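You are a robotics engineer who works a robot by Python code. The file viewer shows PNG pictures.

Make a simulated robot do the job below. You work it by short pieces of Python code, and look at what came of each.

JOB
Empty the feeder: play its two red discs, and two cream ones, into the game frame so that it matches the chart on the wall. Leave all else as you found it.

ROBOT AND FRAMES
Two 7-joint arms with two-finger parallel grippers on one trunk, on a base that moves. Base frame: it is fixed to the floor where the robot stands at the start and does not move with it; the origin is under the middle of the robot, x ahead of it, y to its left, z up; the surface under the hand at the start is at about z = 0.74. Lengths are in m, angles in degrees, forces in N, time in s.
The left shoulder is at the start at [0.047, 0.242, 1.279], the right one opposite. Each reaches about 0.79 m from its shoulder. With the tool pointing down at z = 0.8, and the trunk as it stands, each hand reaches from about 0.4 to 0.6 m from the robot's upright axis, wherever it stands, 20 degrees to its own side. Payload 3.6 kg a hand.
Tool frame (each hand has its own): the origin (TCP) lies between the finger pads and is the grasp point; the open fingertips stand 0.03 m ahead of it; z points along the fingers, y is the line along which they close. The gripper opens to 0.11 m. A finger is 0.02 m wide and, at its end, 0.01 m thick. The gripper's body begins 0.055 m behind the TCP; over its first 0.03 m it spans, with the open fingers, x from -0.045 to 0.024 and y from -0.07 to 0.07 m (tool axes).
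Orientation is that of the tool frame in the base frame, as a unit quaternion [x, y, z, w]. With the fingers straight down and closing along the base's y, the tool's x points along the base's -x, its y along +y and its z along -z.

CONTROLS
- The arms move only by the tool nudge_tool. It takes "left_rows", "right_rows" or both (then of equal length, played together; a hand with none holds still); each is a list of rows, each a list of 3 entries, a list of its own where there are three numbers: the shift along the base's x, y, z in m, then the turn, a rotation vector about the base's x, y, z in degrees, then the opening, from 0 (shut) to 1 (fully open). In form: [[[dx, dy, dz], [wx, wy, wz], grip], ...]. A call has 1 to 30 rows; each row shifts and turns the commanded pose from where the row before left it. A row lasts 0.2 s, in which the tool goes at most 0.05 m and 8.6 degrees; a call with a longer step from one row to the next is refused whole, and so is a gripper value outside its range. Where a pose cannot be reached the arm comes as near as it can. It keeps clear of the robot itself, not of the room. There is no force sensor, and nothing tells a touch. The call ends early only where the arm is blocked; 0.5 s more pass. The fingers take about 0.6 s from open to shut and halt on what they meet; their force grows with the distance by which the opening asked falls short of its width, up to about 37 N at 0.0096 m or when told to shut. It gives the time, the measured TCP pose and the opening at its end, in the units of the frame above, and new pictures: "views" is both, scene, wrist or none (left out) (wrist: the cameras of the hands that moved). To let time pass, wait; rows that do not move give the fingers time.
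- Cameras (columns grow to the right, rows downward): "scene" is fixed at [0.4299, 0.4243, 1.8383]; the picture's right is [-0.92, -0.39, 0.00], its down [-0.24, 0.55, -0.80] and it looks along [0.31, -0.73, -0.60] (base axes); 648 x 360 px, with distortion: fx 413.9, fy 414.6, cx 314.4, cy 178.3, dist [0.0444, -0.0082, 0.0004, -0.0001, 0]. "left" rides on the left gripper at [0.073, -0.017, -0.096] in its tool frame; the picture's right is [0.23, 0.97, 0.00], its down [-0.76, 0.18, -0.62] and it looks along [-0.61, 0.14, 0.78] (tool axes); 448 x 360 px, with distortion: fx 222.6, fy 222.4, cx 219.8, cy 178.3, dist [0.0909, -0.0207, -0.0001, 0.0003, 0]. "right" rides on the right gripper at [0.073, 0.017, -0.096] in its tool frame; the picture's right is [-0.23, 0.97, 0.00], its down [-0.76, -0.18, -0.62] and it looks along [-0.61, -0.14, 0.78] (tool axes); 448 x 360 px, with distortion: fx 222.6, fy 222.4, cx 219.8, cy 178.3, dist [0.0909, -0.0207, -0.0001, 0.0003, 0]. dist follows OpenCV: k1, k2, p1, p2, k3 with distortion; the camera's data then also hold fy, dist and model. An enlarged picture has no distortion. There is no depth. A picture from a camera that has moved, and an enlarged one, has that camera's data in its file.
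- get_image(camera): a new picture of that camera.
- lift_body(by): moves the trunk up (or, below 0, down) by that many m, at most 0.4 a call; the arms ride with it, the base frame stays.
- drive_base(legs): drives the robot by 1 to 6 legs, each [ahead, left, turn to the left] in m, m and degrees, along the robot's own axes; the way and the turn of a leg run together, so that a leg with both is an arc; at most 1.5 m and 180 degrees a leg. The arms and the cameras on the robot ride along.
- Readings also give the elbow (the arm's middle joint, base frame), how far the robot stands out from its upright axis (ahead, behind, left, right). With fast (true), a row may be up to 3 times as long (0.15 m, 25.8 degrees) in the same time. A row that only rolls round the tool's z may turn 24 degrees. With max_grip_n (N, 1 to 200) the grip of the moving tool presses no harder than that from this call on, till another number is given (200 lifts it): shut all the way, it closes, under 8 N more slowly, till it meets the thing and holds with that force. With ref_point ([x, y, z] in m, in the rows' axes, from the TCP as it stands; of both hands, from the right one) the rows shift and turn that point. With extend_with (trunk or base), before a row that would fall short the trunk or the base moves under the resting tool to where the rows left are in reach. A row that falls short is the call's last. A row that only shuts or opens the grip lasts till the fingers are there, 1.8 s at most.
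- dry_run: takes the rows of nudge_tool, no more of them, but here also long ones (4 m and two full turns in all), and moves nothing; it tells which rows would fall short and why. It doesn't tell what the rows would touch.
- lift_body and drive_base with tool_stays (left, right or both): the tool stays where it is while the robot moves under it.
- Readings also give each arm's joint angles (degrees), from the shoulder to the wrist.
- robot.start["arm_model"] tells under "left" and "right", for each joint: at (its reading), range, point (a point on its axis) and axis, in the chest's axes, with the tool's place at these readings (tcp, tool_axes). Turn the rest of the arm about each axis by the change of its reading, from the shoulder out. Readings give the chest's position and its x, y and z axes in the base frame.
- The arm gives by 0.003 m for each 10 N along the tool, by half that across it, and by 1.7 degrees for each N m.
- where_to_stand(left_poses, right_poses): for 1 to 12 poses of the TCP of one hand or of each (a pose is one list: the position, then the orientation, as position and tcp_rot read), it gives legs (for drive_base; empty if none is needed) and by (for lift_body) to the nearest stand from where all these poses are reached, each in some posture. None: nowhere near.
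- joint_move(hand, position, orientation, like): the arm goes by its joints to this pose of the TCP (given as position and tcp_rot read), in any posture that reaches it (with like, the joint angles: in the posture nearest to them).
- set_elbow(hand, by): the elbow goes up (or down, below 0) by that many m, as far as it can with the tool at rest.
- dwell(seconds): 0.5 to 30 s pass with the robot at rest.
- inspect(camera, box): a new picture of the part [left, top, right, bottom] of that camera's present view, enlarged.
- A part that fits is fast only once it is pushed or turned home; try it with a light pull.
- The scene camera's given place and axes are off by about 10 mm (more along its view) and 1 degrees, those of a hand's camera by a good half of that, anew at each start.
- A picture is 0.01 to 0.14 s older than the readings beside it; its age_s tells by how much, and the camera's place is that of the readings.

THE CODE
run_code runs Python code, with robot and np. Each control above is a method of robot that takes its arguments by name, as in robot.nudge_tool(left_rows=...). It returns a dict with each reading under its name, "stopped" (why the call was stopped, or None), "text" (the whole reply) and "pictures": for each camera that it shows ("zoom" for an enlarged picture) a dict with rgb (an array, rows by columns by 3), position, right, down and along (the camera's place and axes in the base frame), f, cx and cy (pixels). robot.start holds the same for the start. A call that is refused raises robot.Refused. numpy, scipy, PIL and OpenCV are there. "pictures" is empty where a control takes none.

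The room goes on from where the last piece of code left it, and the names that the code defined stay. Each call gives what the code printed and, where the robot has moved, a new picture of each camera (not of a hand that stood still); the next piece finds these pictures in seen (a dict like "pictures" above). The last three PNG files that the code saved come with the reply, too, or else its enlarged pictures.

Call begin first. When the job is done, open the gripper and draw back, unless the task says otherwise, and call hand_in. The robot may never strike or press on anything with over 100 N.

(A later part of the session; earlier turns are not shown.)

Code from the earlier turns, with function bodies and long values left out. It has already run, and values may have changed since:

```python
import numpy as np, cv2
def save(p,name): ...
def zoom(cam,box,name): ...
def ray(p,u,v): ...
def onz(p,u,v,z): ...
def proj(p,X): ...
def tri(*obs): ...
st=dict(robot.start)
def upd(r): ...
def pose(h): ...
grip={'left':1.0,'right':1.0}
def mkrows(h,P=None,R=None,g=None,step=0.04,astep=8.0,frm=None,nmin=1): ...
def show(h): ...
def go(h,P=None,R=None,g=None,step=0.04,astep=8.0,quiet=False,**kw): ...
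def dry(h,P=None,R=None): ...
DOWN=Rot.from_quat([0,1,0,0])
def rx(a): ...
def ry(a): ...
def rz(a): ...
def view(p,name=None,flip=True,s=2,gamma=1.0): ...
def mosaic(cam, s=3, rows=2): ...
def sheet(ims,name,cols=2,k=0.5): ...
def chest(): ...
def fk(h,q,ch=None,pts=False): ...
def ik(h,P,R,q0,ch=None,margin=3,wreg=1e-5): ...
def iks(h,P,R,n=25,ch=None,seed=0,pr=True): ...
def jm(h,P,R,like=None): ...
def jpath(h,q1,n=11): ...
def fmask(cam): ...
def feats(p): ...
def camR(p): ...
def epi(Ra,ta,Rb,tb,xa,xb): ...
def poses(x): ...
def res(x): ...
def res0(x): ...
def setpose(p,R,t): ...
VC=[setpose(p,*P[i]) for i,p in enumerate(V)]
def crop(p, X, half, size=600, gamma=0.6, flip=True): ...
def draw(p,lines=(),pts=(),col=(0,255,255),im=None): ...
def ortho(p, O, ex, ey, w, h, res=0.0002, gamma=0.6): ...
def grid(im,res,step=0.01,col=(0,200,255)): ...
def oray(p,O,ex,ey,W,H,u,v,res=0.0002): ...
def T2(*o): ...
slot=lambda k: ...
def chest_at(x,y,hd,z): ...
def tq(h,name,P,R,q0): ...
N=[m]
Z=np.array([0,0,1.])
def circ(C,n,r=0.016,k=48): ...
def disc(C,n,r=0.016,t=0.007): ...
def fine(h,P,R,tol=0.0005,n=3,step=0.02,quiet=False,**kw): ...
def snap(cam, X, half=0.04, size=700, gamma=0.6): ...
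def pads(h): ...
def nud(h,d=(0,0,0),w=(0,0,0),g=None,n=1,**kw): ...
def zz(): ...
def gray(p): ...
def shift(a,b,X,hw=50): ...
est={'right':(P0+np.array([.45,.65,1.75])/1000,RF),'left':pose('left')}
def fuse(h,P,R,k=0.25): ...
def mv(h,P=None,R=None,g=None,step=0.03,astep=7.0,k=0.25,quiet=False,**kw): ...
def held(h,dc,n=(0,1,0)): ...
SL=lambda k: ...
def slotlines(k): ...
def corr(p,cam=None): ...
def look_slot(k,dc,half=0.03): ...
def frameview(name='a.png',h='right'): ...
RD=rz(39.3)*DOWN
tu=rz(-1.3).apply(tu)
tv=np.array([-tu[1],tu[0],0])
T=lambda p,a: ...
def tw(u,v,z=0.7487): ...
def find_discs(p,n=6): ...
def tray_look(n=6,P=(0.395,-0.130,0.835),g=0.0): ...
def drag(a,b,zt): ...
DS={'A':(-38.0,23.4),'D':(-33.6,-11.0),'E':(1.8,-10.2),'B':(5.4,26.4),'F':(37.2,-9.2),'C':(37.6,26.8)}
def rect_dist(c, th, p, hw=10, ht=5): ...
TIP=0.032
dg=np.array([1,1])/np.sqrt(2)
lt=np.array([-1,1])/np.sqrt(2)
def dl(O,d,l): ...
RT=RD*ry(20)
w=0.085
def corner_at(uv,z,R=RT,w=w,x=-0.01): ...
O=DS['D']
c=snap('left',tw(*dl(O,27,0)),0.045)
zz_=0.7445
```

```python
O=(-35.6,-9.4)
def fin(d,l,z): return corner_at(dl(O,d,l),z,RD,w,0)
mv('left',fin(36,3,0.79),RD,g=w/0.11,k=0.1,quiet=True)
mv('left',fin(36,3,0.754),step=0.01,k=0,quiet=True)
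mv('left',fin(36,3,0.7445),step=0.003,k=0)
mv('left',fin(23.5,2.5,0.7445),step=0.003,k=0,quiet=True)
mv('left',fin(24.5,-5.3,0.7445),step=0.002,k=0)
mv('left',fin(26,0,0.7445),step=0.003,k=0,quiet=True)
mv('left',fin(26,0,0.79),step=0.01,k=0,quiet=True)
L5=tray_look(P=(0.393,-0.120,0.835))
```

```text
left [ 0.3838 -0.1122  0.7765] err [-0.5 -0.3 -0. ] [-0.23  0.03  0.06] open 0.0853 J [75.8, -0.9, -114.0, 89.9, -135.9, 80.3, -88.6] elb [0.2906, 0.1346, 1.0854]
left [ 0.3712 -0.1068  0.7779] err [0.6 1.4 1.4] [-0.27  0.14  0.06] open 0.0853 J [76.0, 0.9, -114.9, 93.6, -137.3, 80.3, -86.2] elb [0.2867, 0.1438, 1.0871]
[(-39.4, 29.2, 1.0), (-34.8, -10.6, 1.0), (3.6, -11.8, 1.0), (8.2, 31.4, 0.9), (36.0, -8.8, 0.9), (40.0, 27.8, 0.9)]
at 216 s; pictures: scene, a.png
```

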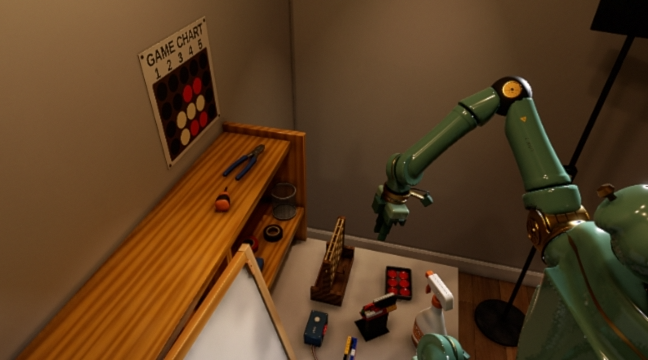

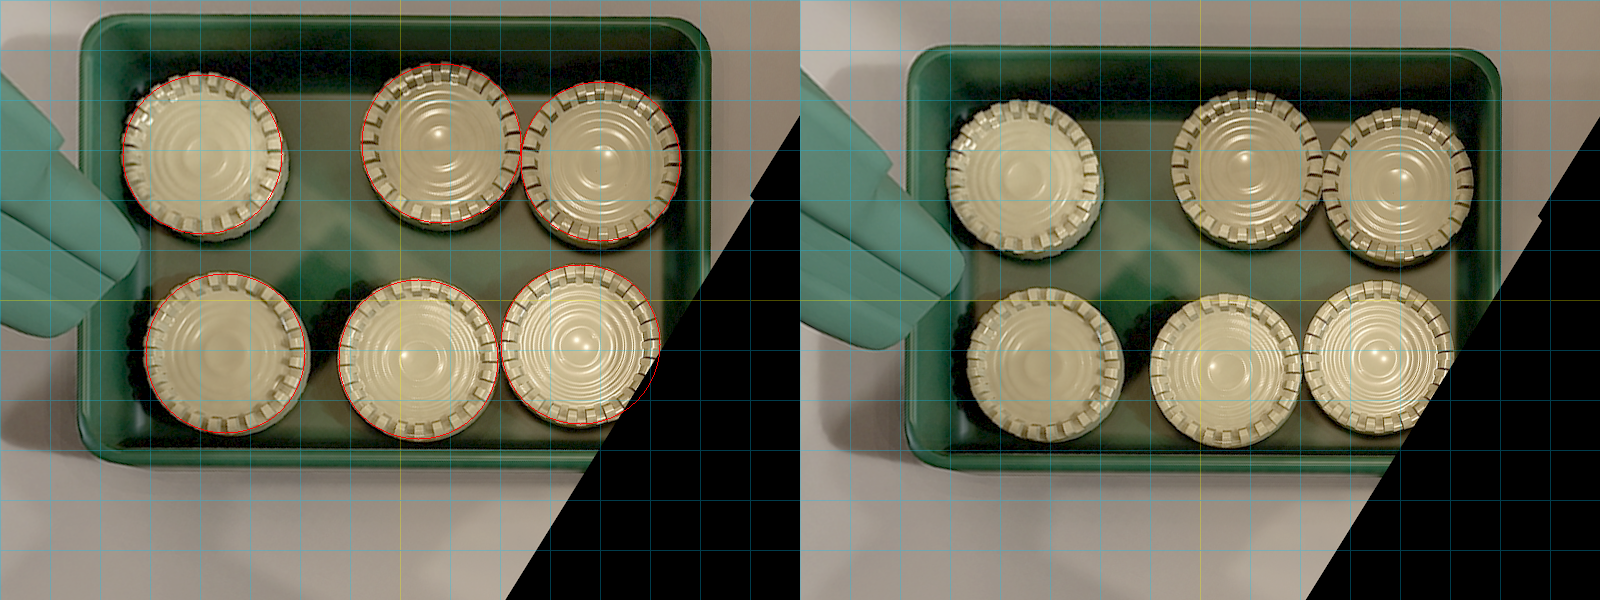

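```python
drag((-34.8,-10.6),(-26.6,-2.2),0.7802)
L5=tray_look(P=(0.393,-0.120,0.835))
```

```text
left [ 0.3884 -0.1233  0.7847] err [0.3 0.  0.7] [-0.15  0.07  0.07] open 0.0002 J [76.6, -2.8, -113.6, 89.2, -135.0, 81.2, -88.3] elb [0.2952, 0.1265, 1.0919]
left [ 0.3875 -0.1242  0.7808] err [-0.6 -0.9  0.6] [-0.15  0.07  0.07] open 0.0002 J [76.1, -2.9, -113.9, 88.7, -135.2, 80.8, -88.3] elb [0.2938, 0.1262, 1.0899]
left [ 0.3955 -0.1324  0.7805] err [-0.1 -0.1  0.3] [-0.15  0.07  0.07] open 0.0002 J [75.4, -4.4, -112.7, 86.2, -135.3, 81.9, -89.9] elb [0.2976, 0.1187, 1.0825]
[(-31.6, 35.4, 0.9), (-26.6, -3.2, 1.0), (11.0, -5.4, 1.0), (15.6, 37.4, 0.9), (43.4, -2.6, 0.8), (47.4, 33.8, 0.9)]
at 226 s; pictures: scene, a.png
```

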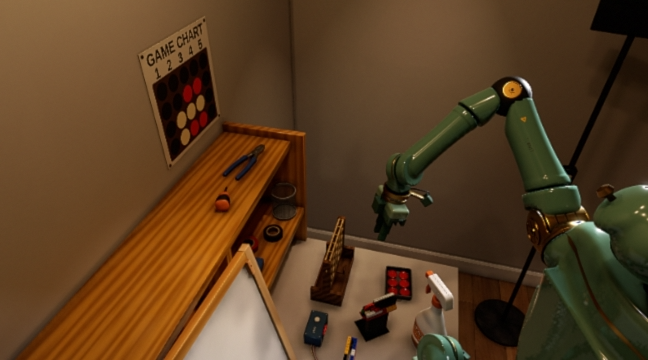

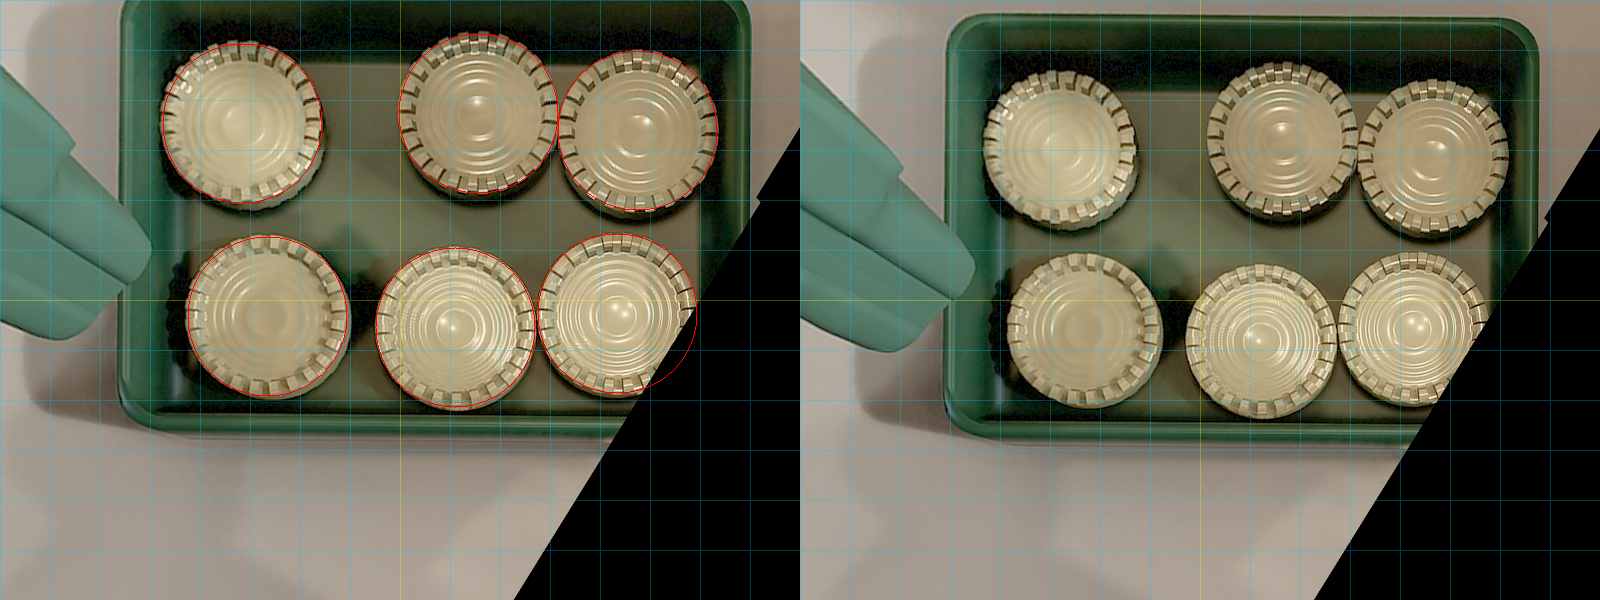

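```python
drag((-31.6,35.4),(-54,22),0.7782)
L5=tray_look(P=(0.385,-0.105,0.835))
cb=[crop(p,[.41,-.30,.80],0.10,size=500) for p in (VC[3],VC[15],N[0],N[1])]
ims=[grid(ortho(p,[.41,-.29,z],[0,-1,0],[1,0,0],0.24,0.2,res=0.0005,gamma=0.6),0.0005,0.02) for p,z in ((VC[3],.745),(VC[15],.745),(N[0],.745),(VC[17],.745))]
sheet(ims,'b.png',2,1)
```

```text
left [ 0.4318 -0.1297  0.7846] err [-1.7  1.5  0.6] [-0.15  0.07  0.11] open 0.0002 J [76.4, -7.5, -111.6, 76.9, -130.1, 80.5, -96.9] elb [0.3045, 0.1004, 1.0909]
left [ 0.4332 -0.1303  0.7795] err [-0.3  0.9  1.3] [-0.11 -0.04  0.11] open 0.0002 J [75.9, -7.6, -111.8, 76.3, -130.3, 80.0, -96.9] elb [0.3037, 0.1012, 1.0881]
left [ 0.4221 -0.1078  0.781 ] err [-0.3 -0.3  2.8] [-0.15  0.07  0.11] open 0.0002 J [76.0, -2.9, -111.5, 81.4, -132.3, 80.2, -96.2] elb [0.2936, 0.1265, 1.0888]
[(-53.8, 23.0, 1.0), (-48.8, -15.6, 1.0), (-11.0, -18.0, 1.0), (-6.6, 24.6, 0.9), (21.2, -15.2, 1.0), (25.2, 21.2, 0.9)]
at 239 s; pictures: scene, left, a.png, b.png
```

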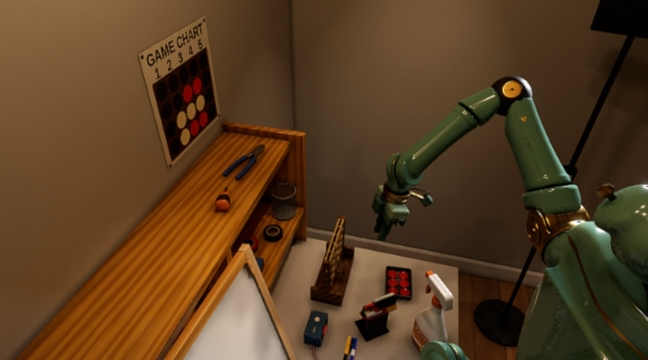

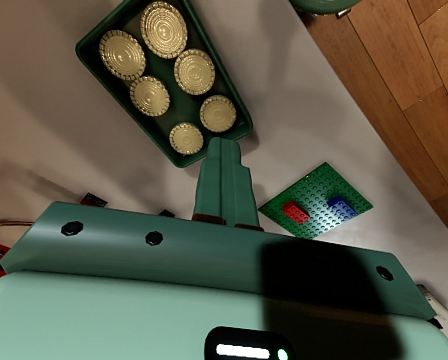

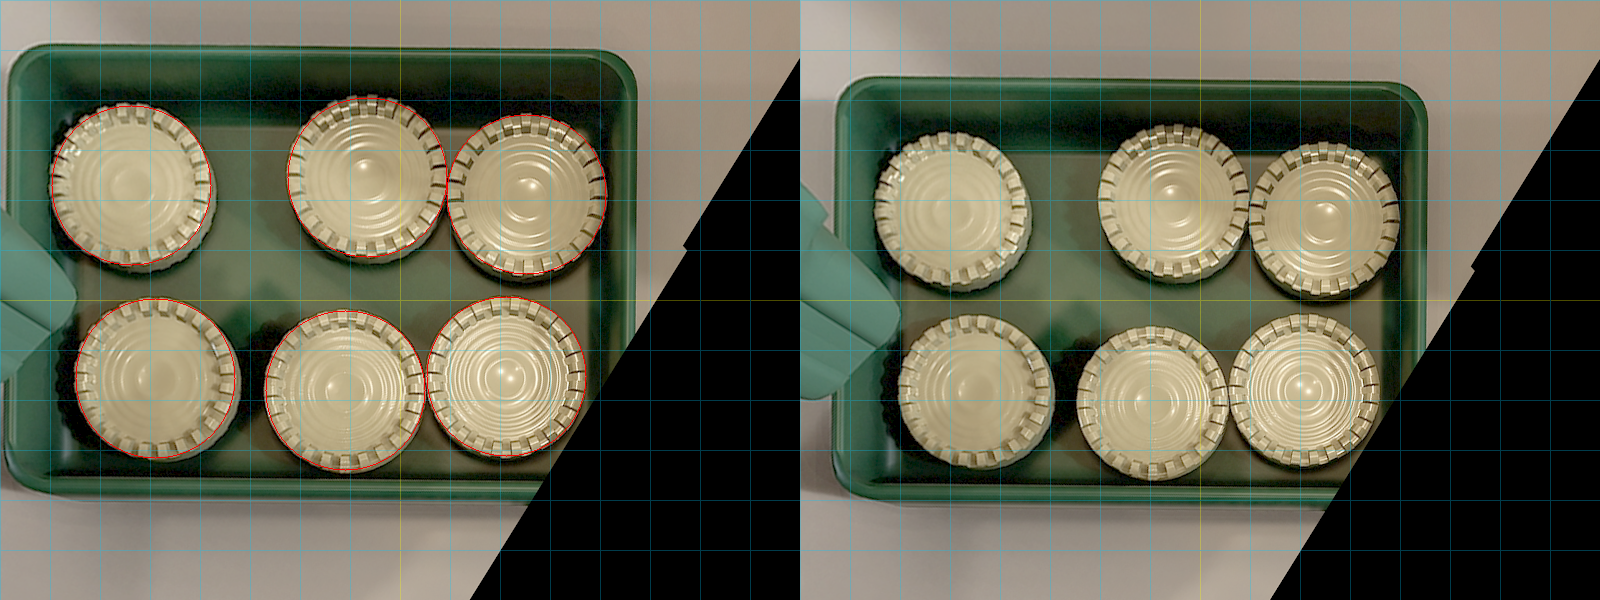

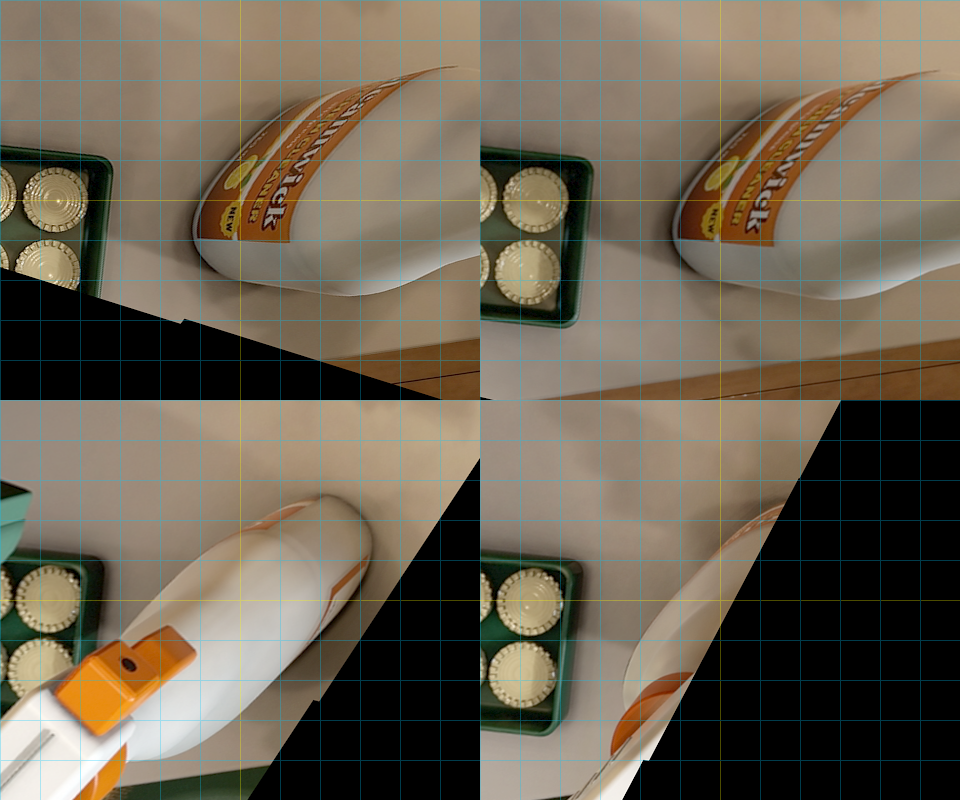

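```python
O=(-48.8,-15.6); w0=0.092
Pc=lambda z:tw(*dl(O,5+w0*500,0),z)
mv('left',Pc(0.81),RD,g=w0/0.11,k=0.1,quiet=True)
mv('left',Pc(0.795),step=0.008,k=0)
m=corr(mosaic('left')); view(m,'b.png',s=1,gamma=0.6)
mv('left',Pc(0.784),step=0.004,k=0)
mv('left',Pc(0.7793),step=0.002,k=0)
c1=corr(mosaic('left')); view(c1,'c.png',s=1,gamma=0.6)
```

```text
left [ 0.417  -0.1469  0.7951] err [0.3 1.5 0.1] [ 0.13 -0.06  0.06] open 0.0921 J [76.5, -8.4, -110.9, 80.9, -132.8, 83.5, -93.3] elb [0.3031, 0.0949, 1.089]
left [ 0.4168 -0.1479  0.7842] err [0.1 0.5 0.2] [ 0.13 -0.06  0.06] open 0.0921 J [75.2, -8.8, -111.6, 79.1, -133.1, 82.3, -93.6] elb [0.3032, 0.0944, 1.0876]
left [ 0.4165 -0.1461  0.7803] err [-0.2  2.3  1. ] [0.16 0.19 0.06] open 0.0921 J [74.8, -8.9, -111.7, 78.2, -132.8, 82.0, -94.0] elb [0.3025, 0.0893, 1.084]
at 244 s; pictures: scene, left, b.png, c.png
```

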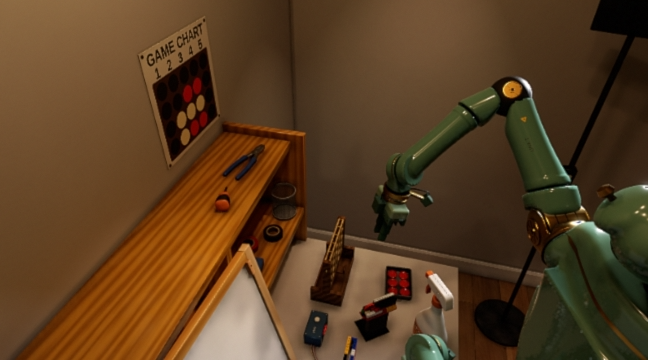

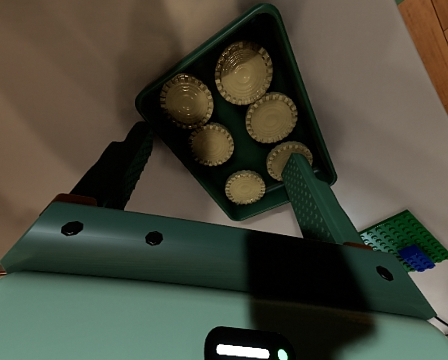

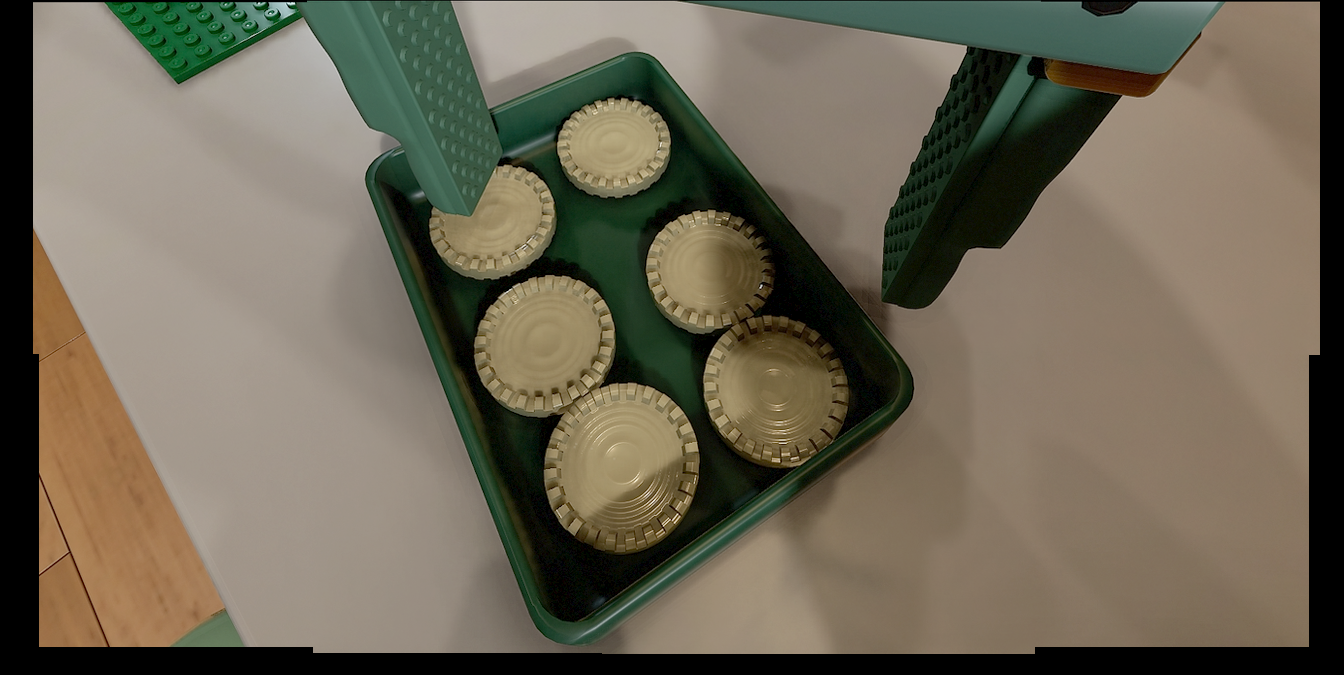

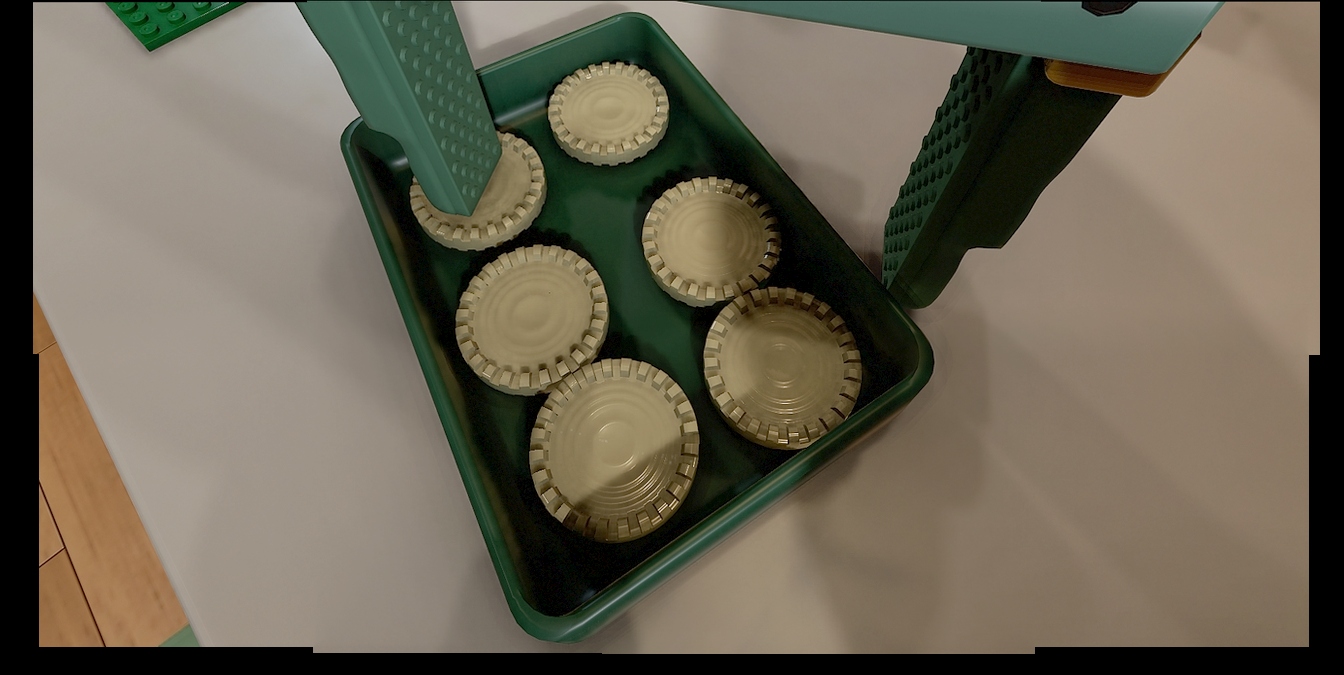

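```python
rows=[]
for i in range(1,5): rows+= [[[0,0,0],[0,0,0],(w0-0.00325*i)/0.11]]*2
upd(robot.nudge_tool(left_rows=rows,max_grip_n=15)); grip['left']=(w0-0.013)/0.11
upd(robot.dwell(seconds=0.6)); print(st['left_opening'])
c1=corr(mosaic('left')); view(c1,'c.png',s=1,gamma=0.6)
```

```text
0.0797
at 247 s; pictures: scene, left, c.png
```

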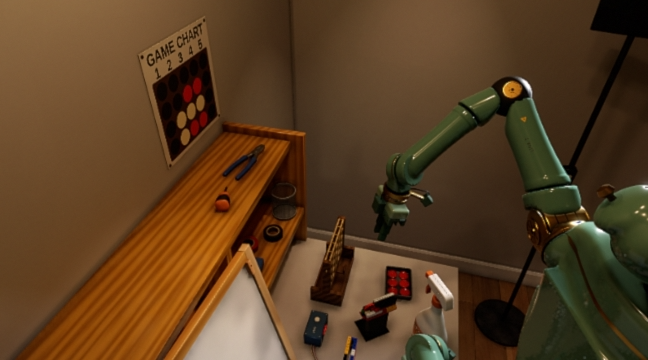

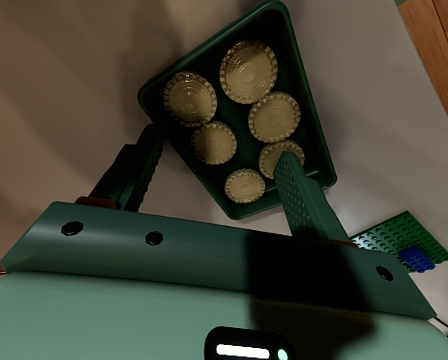

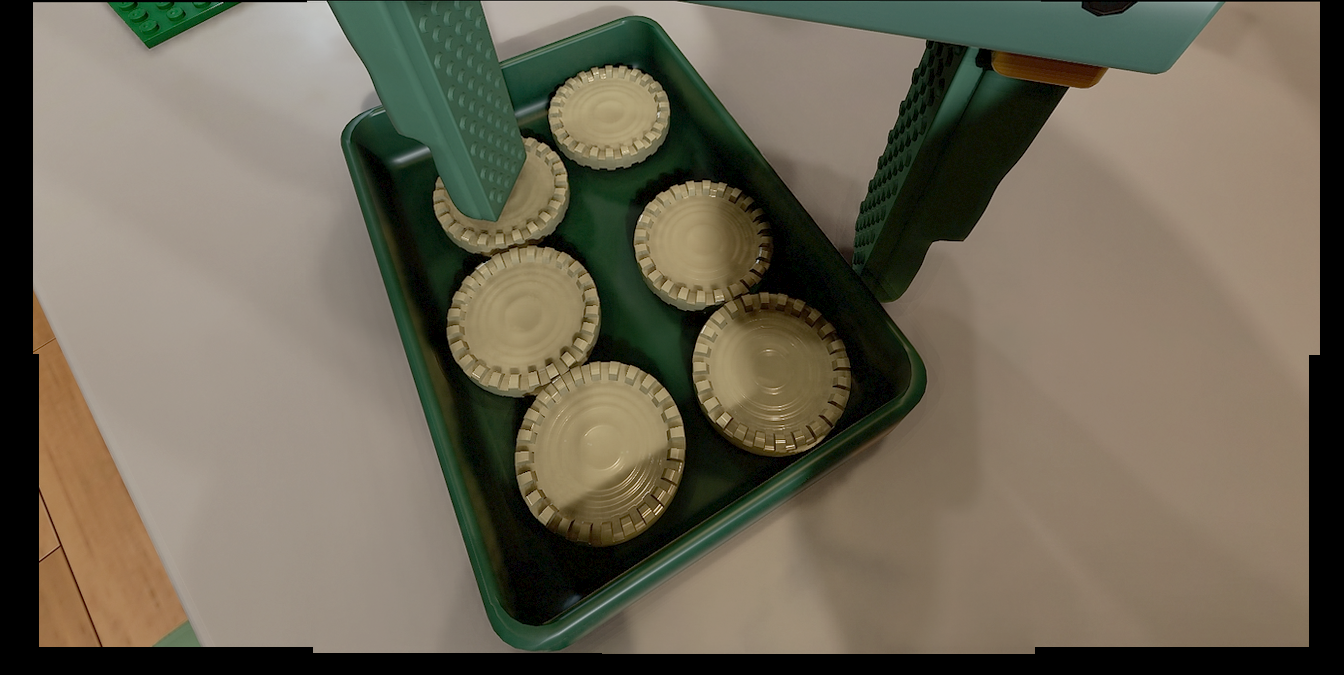

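```python
mv('left',est['left'][0]+[0,0,0.004],step=0.001,k=0,quiet=True)
mv('left',est['left'][0]+(tu+tv)*0.0015,k=0,quiet=True)
mv('left',est['left'][0]+[0,0,0.03],step=0.008,k=0,quiet=True)
L5=tray_look(P=(0.385,-0.105,0.835))
```

```text
[(-44.0, -12.2, 1.0), (-11.2, -20.2, 1.0), (-6.4, 22.0, 0.9), (20.8, -18.2, 1.0), (25.4, 18.0, 0.9)]
at 255 s; pictures: scene, left, a.png
```

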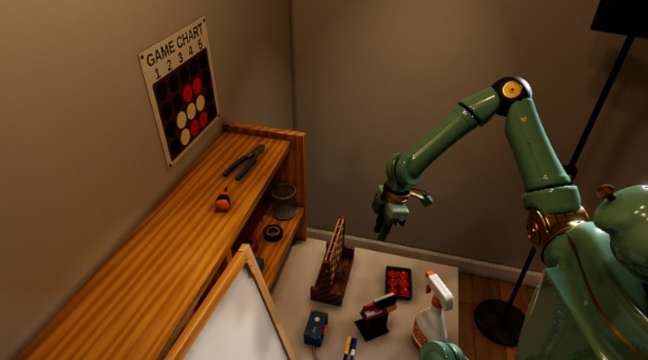

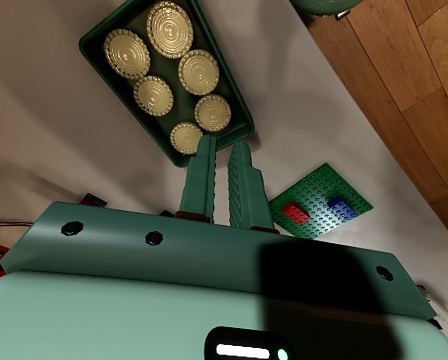

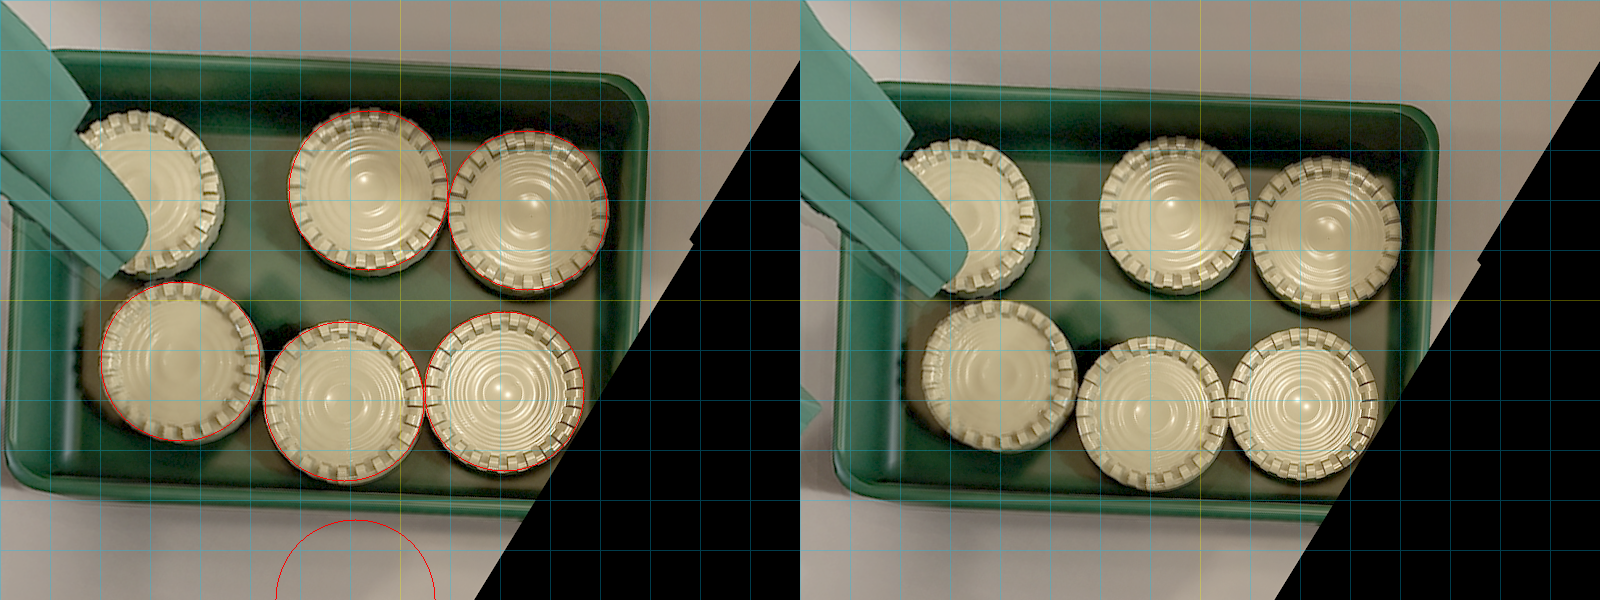

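```python
O=(-44.0,-12.2); w0=0.081
Pc=lambda z:tw(*dl(O,5+w0*500,0),z)
mv('left',Pc(0.81),RD,g=w0/0.11,k=0.1,quiet=True); upd(robot.dwell(seconds=1.0))
mv('left',Pc(0.795),step=0.008,k=0)
mv('left',Pc(0.784),step=0.004,k=0)
mv('left',Pc(0.7793),step=0.002,k=0)
rows=[]
for i in range(1,4): rows+= [[[0,0,0],[0,0,0],(w0-0.0036*i)/0.11]]*2
upd(robot.nudge_tool(left_rows=rows)); grip['left']=(w0-0.0108)/0.11
upd(robot.dwell(seconds=0.6)); print(st['left_opening'])
mv('left',est['left'][0]+[0,0,0.004],step=0.001,k=0,quiet=True)
mv('left',est['left'][0]+(tu+tv)*0.0015,k=0,quiet=True)
mv('left',est['left'][0]+[0,0,0.03],step=0.008,k=0,quiet=True)
L5=tray_look(P=(0.385,-0.100,0.835),g=0.8)
```

```text
left [ 0.4155 -0.1474  0.7959] err [-0.6  1.9  0.9] [-0.02  0.09  0.08] open 0.0799 J [76.8, -8.4, -111.2, 81.1, -132.2, 83.0, -92.7] elb [0.305, 0.0949, 1.0973]
left [ 0.4169 -0.1497  0.7833] err [ 0.8 -0.4 -0.7] [-0.02  0.09  0.08] open 0.0799 J [75.3, -8.9, -111.9, 78.9, -132.4, 81.7, -93.1] elb [0.302, 0.0928, 1.0862]
left [ 0.4151 -0.1485  0.78  ] err [-1.   0.8  0.7] [0.16 0.28 0.29] open 0.0803 J [75.0, -9.2, -112.2, 78.3, -132.4, 81.5, -93.3] elb [0.3015, 0.0907, 1.0845]
0.0704
[(-54.6, 22.6, 0.9), (-42.8, -8.4, 0.9), (-14.0, -23.0, 0.9), (-10.2, 18.8, 0.9), (18.2, -22.0, 0.8), (21.8, 14.4, 0.9)]
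at 271 s; pictures: scene, left, a.png
```

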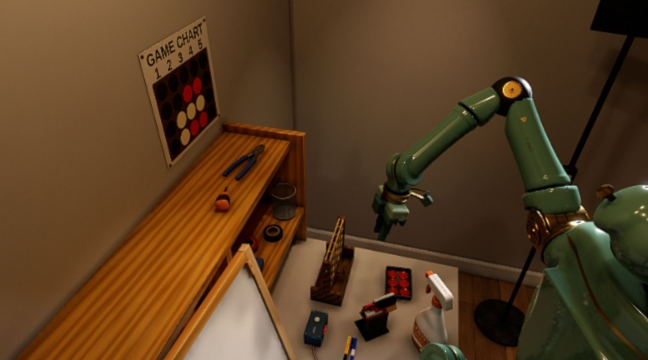

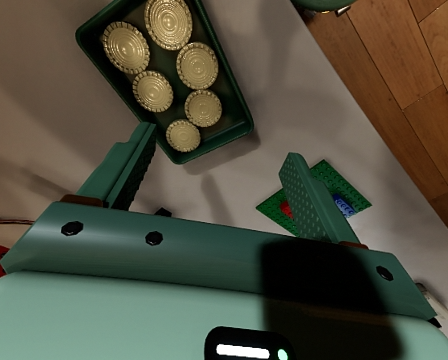

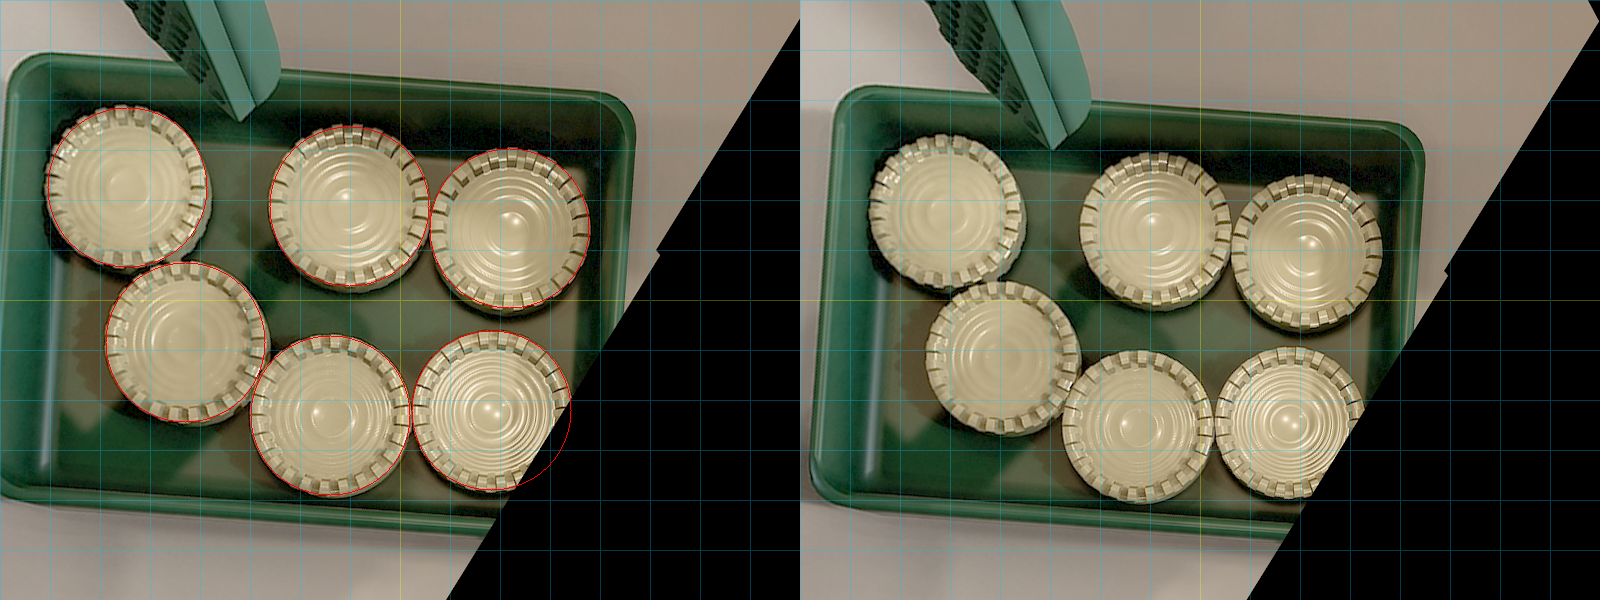

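```python
DS={'A':(-54.6,22.6),'D':(-42.8,-8.4),'E':(-14.0,-23.0),'B':(-10.2,18.8),'F':(18.2,-22.0),'C':(21.8,14.4)}
TRAY=(np.array([-16.4,-2.4]),-3.9)
def wall_clear(c,th,hw=10,ht=5):
    a=np.array([np.cos(np.radians(th)),np.sin(np.radians(th))]); b=np.array([-a[1],a[0]]); t=np.radians(TRAY[1]); M=np.array([[np.cos(t),np.sin(t)],[-np.sin(t),np.cos(t)]])
    q=np.array([M@(c+i*ht*a+j*hw*b-TRAY[0]) for i in(1,-1) for j in(1,-1)]); return min(56.5-abs(q[:,0]).max(),39-abs(q[:,1]).max())
def best_grasp(k,ths,hw=9.5):
    for th in ths:
        a=np.array([np.cos(np.radians(th)),np.sin(np.radians(th))]); b=np.array([-a[1],a[0]]); bb=None
        for off in np.arange(-5,5.1,1):
            r=[]
            for s in(1,-1):
                r.append(max((min([wall_clear(c,th,hw)]+[rect_dist(c,th,p,hw) for p in DS.values()]),d) for d in np.arange(21,27,.25) for c in [np.array(DS[k])+s*d*a+off*b]))
            sc=min(r[0][0],r[1][0])
            if bb is None or sc>bb[0]+1e-3: bb=(sc,off,r)
        print(th,round(bb[0],1),'off',bb[1],np.round(bb[2],1).tolist())
best_grasp('D',range(25,75,5))
```

```text
25 -0.9 off 0.0 [[-0.9, 21.0], [1.7, 22.8]]
30 -0.2 off -1.0 [[-0.2, 21.0], [2.2, 23.2]]
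35 0.1 off -2.0 [[0.1, 21.2], [3.1, 24.2]]
40 0.2 off -4.0 [[0.2, 21.2], [2.0, 23.0]]
45 0.0 off -5.0 [[0.0, 21.2], [1.2, 22.2]]
50 -0.2 off 3.0 [[-0.2, 21.0], [3.2, 24.2]]
55 -0.6 off 2.0 [[-0.6, 21.0], [2.7, 23.8]]
60 -0.8 off 1.0 [[-0.8, 21.0], [2.1, 23.2]]
65 -1.5 off -1.0 [[-1.5, 21.0], [1.5, 22.8]]
70 -1.8 off -2.0 [[-1.8, 21.2], [1.5, 22.5]]
at 271 s; pictures: none, as the robot has not moved
```

```python
def RTH(th): return rz(39.3+th-45)*DOWN
def dv(th): return np.array([np.cos(np.radians(th)),np.sin(np.radians(th))])
O=np.array(DS['D']); w0=0.043
Pc=lambda z:tw(*(O-(5+w0*500)*dv(41)),z)
mv('left',Pc(0.81),RTH(41),g=w0/0.11,k=0.1,quiet=True); upd(robot.dwell(seconds=1.5))
mv('left',Pc(0.795),step=0.008,k=0)
mv('left',Pc(0.784),step=0.004,k=0)
mv('left',Pc(0.7793),step=0.002,k=0)
ca=snap('left',tw(*(O-20*dv(41))),0.045)
rows=[]
for i in range(1,3): rows+= [[[0,0,0],[0,0,0],(w0-0.004*i)/0.11]]*2
upd(robot.nudge_tool(left_rows=rows)); grip['left']=(w0-0.008)/0.11
upd(robot.dwell(seconds=0.6)); print(st['left_opening'])
cb_=snap('left',tw(*(O-20*dv(41))),0.045); sheet([ca['rgb'],cb_['rgb']],'b.png',2,1)
mv('left',est['left'][0]+[0,0,0.004],step=0.001,k=0,quiet=True)
mv('left',est['left'][0]-(tu+tv)*0.0015,k=0,quiet=True)
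mv('left',est['left'][0]+[0,0,0.03],step=0.008,k=0,quiet=True)
L5=tray_look(P=(0.385,-0.100,0.835),g=0.9)
```

```text
left [ 0.3737 -0.0929  0.795 ] err [-2.1  1.   0. ] [ 0.32 -0.27 -0.02] open 0.0426 J [79.4, 2.8, -114.5, 96.9, -135.8, 81.2, -90.4] elb [0.2916, 0.1573, 1.1034]
left [ 0.376  -0.0951  0.7827] err [ 0.2 -1.2 -1.3] [ 0.28 -0.16 -0.02] open 0.0426 J [78.1, 2.3, -115.2, 95.1, -136.2, 80.1, -90.6] elb [0.2904, 0.152, 1.094]
left [ 0.3758 -0.0936  0.7799] err [-0.   0.3  0.6] [-0.01 -0.38  0.09] open 0.0428 J [77.7, 2.3, -115.2, 94.6, -136.4, 79.5, -90.6] elb [0.2859, 0.1558, 1.0913]
0.0345
[(-50.0, 24.4, 1.0), (-44.2, -10.8, 1.0), (-11.6, -21.8, 0.9), (-7.4, 20.6, 0.9), (24.4, 15.8, 0.9)]
at 287 s; pictures: scene, left, b.png, a.png
```

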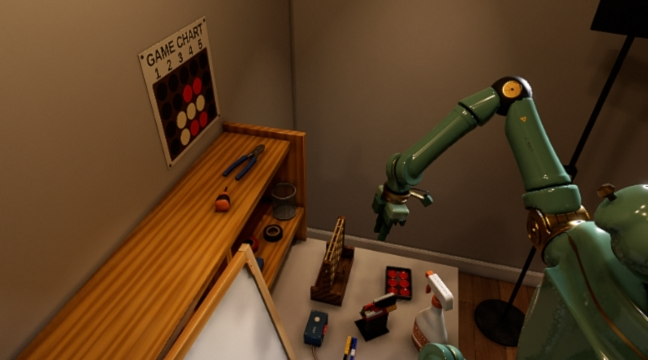

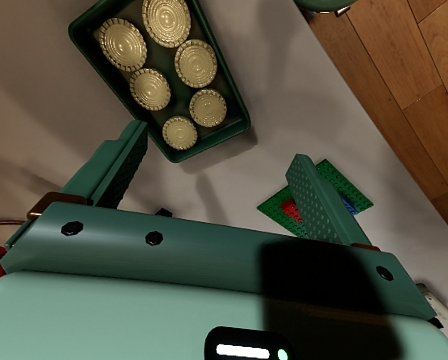

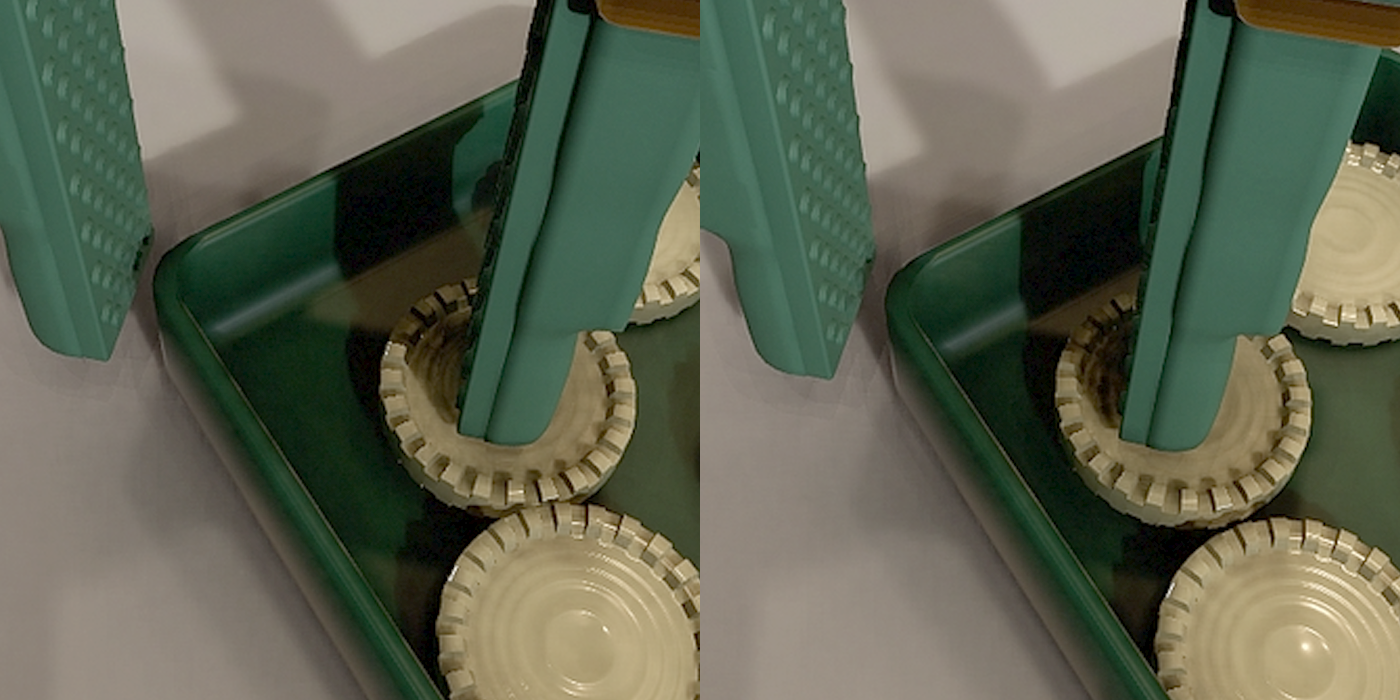

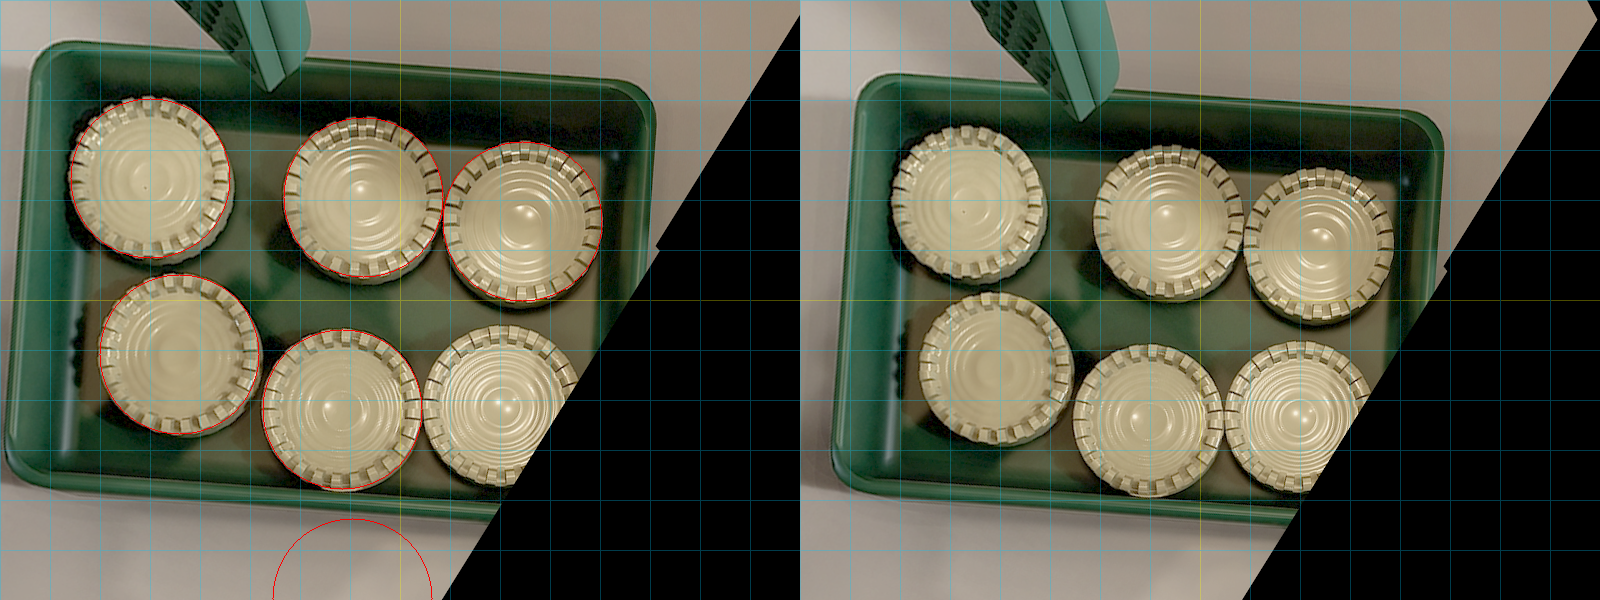

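```python
DS={'A':(-50.0,24.4),'D':(-44.2,-10.8),'E':(-11.6,-21.8),'B':(-7.4,20.6),'F':(20.4,-21.0),'C':(24.4,15.8)}
TRAY=(np.array([-12.4,-0.7]),-4.2)
best_grasp('D',range(30,60,4))
O=np.array(DS['D']); w0=0.0365; th=44
Pg=lambda z:tw(*(O+1.7*dv(th)),z)
mv('left',Pg(0.81),RTH(th),g=w0/0.11,k=0.1,quiet=True,max_grip_n=200); upd(robot.dwell(seconds=1.0))
mv('left',Pg(0.795),step=0.008,k=0)
mv('left',Pg(0.7825),step=0.003,k=0)
def tray_line(z):
    t=np.radians(TRAY[1]); M=np.array([[np.cos(t),-np.sin(t)],[np.sin(t),np.cos(t)]]); return np.array([tw(*(TRAY[0]+M@np.array(q)),z) for q in((56.5,39),(56.5,-39),(-56.5,-39),(-56.5,39),(56.5,39))])
def tipbox(c,w):
    return [c['tcp']+c['rot'].apply([[.01,s*w/2,.03],[.01,s*(w/2+.01),.03],[-.01,s*(w/2+.01),.03],[-.01,s*w/2,.03],[.01,s*w/2,.03]]) for s in(1,-1)]
c=snap('left',tw(*O),0.045); sheet([c['rgb'],draw(c,[circ(tw(*p),Z) for p in DS.values()]+[tray_line(.76)]+tipbox(c,st['left_opening']))],'a.png',2,1)
```

```text
30 -0.8 off -1.0 [[-0.7, 26.8], [-0.8, 21.0]]
34 -0.1 off -2.0 [[-0.1, 26.8], [0.2, 21.2]]
38 0.3 off -2.0 [[1.3, 25.8], [0.3, 21.5]]
42 0.3 off 0.0 [[3.1, 24.2], [0.3, 21.5]]
46 0.5 off 1.0 [[2.1, 23.5], [0.5, 21.5]]
50 0.3 off 1.0 [[0.6, 26.0], [0.3, 21.2]]
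54 -0.5 off 0.0 [[-0.1, 25.0], [-0.5, 21.0]]
58 -1.3 off -1.0 [[-0.9, 21.0], [-1.3, 21.0]]
left [ 0.39   -0.1135  0.7945] err [ 0.1  1.8 -0.5] [ 0.03 -0.1   0.12] open 0.0359 J [77.9, -1.2, -112.8, 91.0, -134.7, 82.1, -90.0] elb [0.2963, 0.1365, 1.0967]
left [ 0.3893 -0.1152  0.7815] err [-0.6  0.1 -1. ] [ 0.03 -0.1   0.12] open 0.0359 J [76.4, -1.7, -113.6, 89.2, -135.3, 80.9, -90.0] elb [0.2927, 0.1319, 1.0884]
at 293 s; pictures: scene, left, a.png
```

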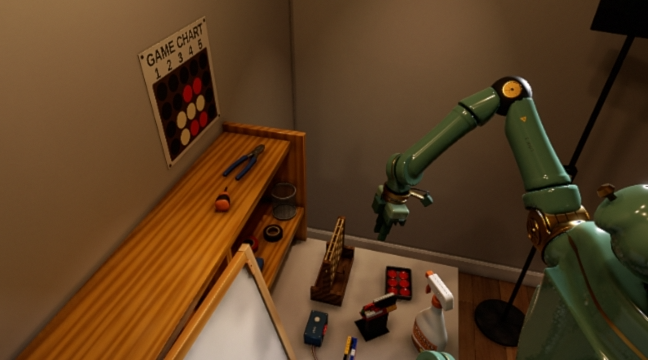

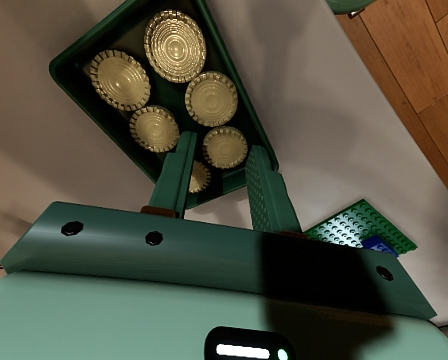

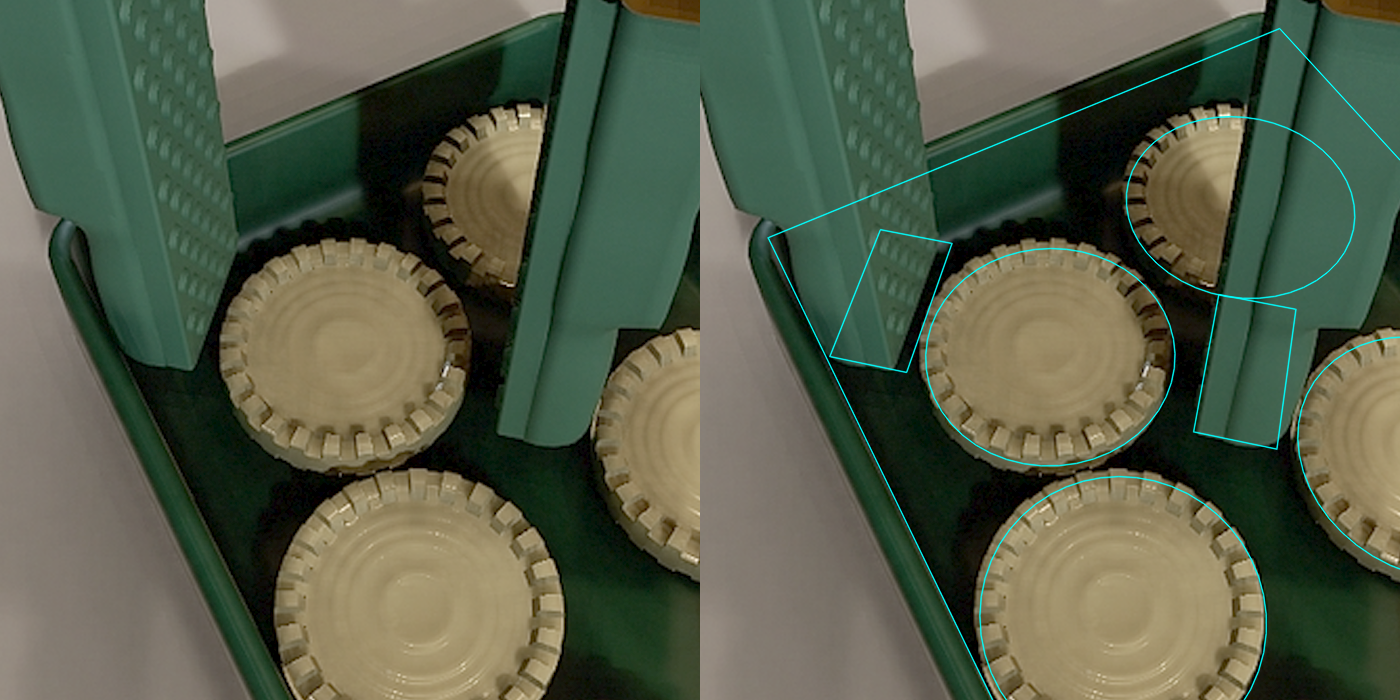

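```python
mv('left',est['left'][0]-(tu+tv)*0.0003,k=0,quiet=True)
P=est['left'][0].copy(); P[2]=0.7785; mv('left',P,step=0.001,k=0)
P[2]=0.7750; mv('left',P,step=0.001,k=0)
c=snap('left',tw(*O),0.045); print(c['tcp']); sheet([c['rgb'],draw(c,[circ(tw(*p),Z) for p in DS.values()]+[tray_line(.76)]+tipbox(c,st['left_opening']))],'a.png',2,1)
```

```text
left [ 0.3893 -0.1139  0.779 ] err [-0.3  1.1  0.5] [ 0.03 -0.1   0.12] open 0.0359 J [76.0, -1.7, -113.8, 88.7, -135.4, 80.5, -90.1] elb [0.2907, 0.1333, 1.0882]
left [ 0.3891 -0.1149  0.7755] err [-0.5  0.1  0.5] [ 0.03 -0.1   0.12] open 0.0359 J [75.7, -1.8, -114.0, 88.1, -135.5, 80.1, -90.2] elb [0.2928, 0.1254, 1.0861]
[ 0.3903 -0.1135  0.7734]
at 297 s; pictures: scene, left, a.png
```

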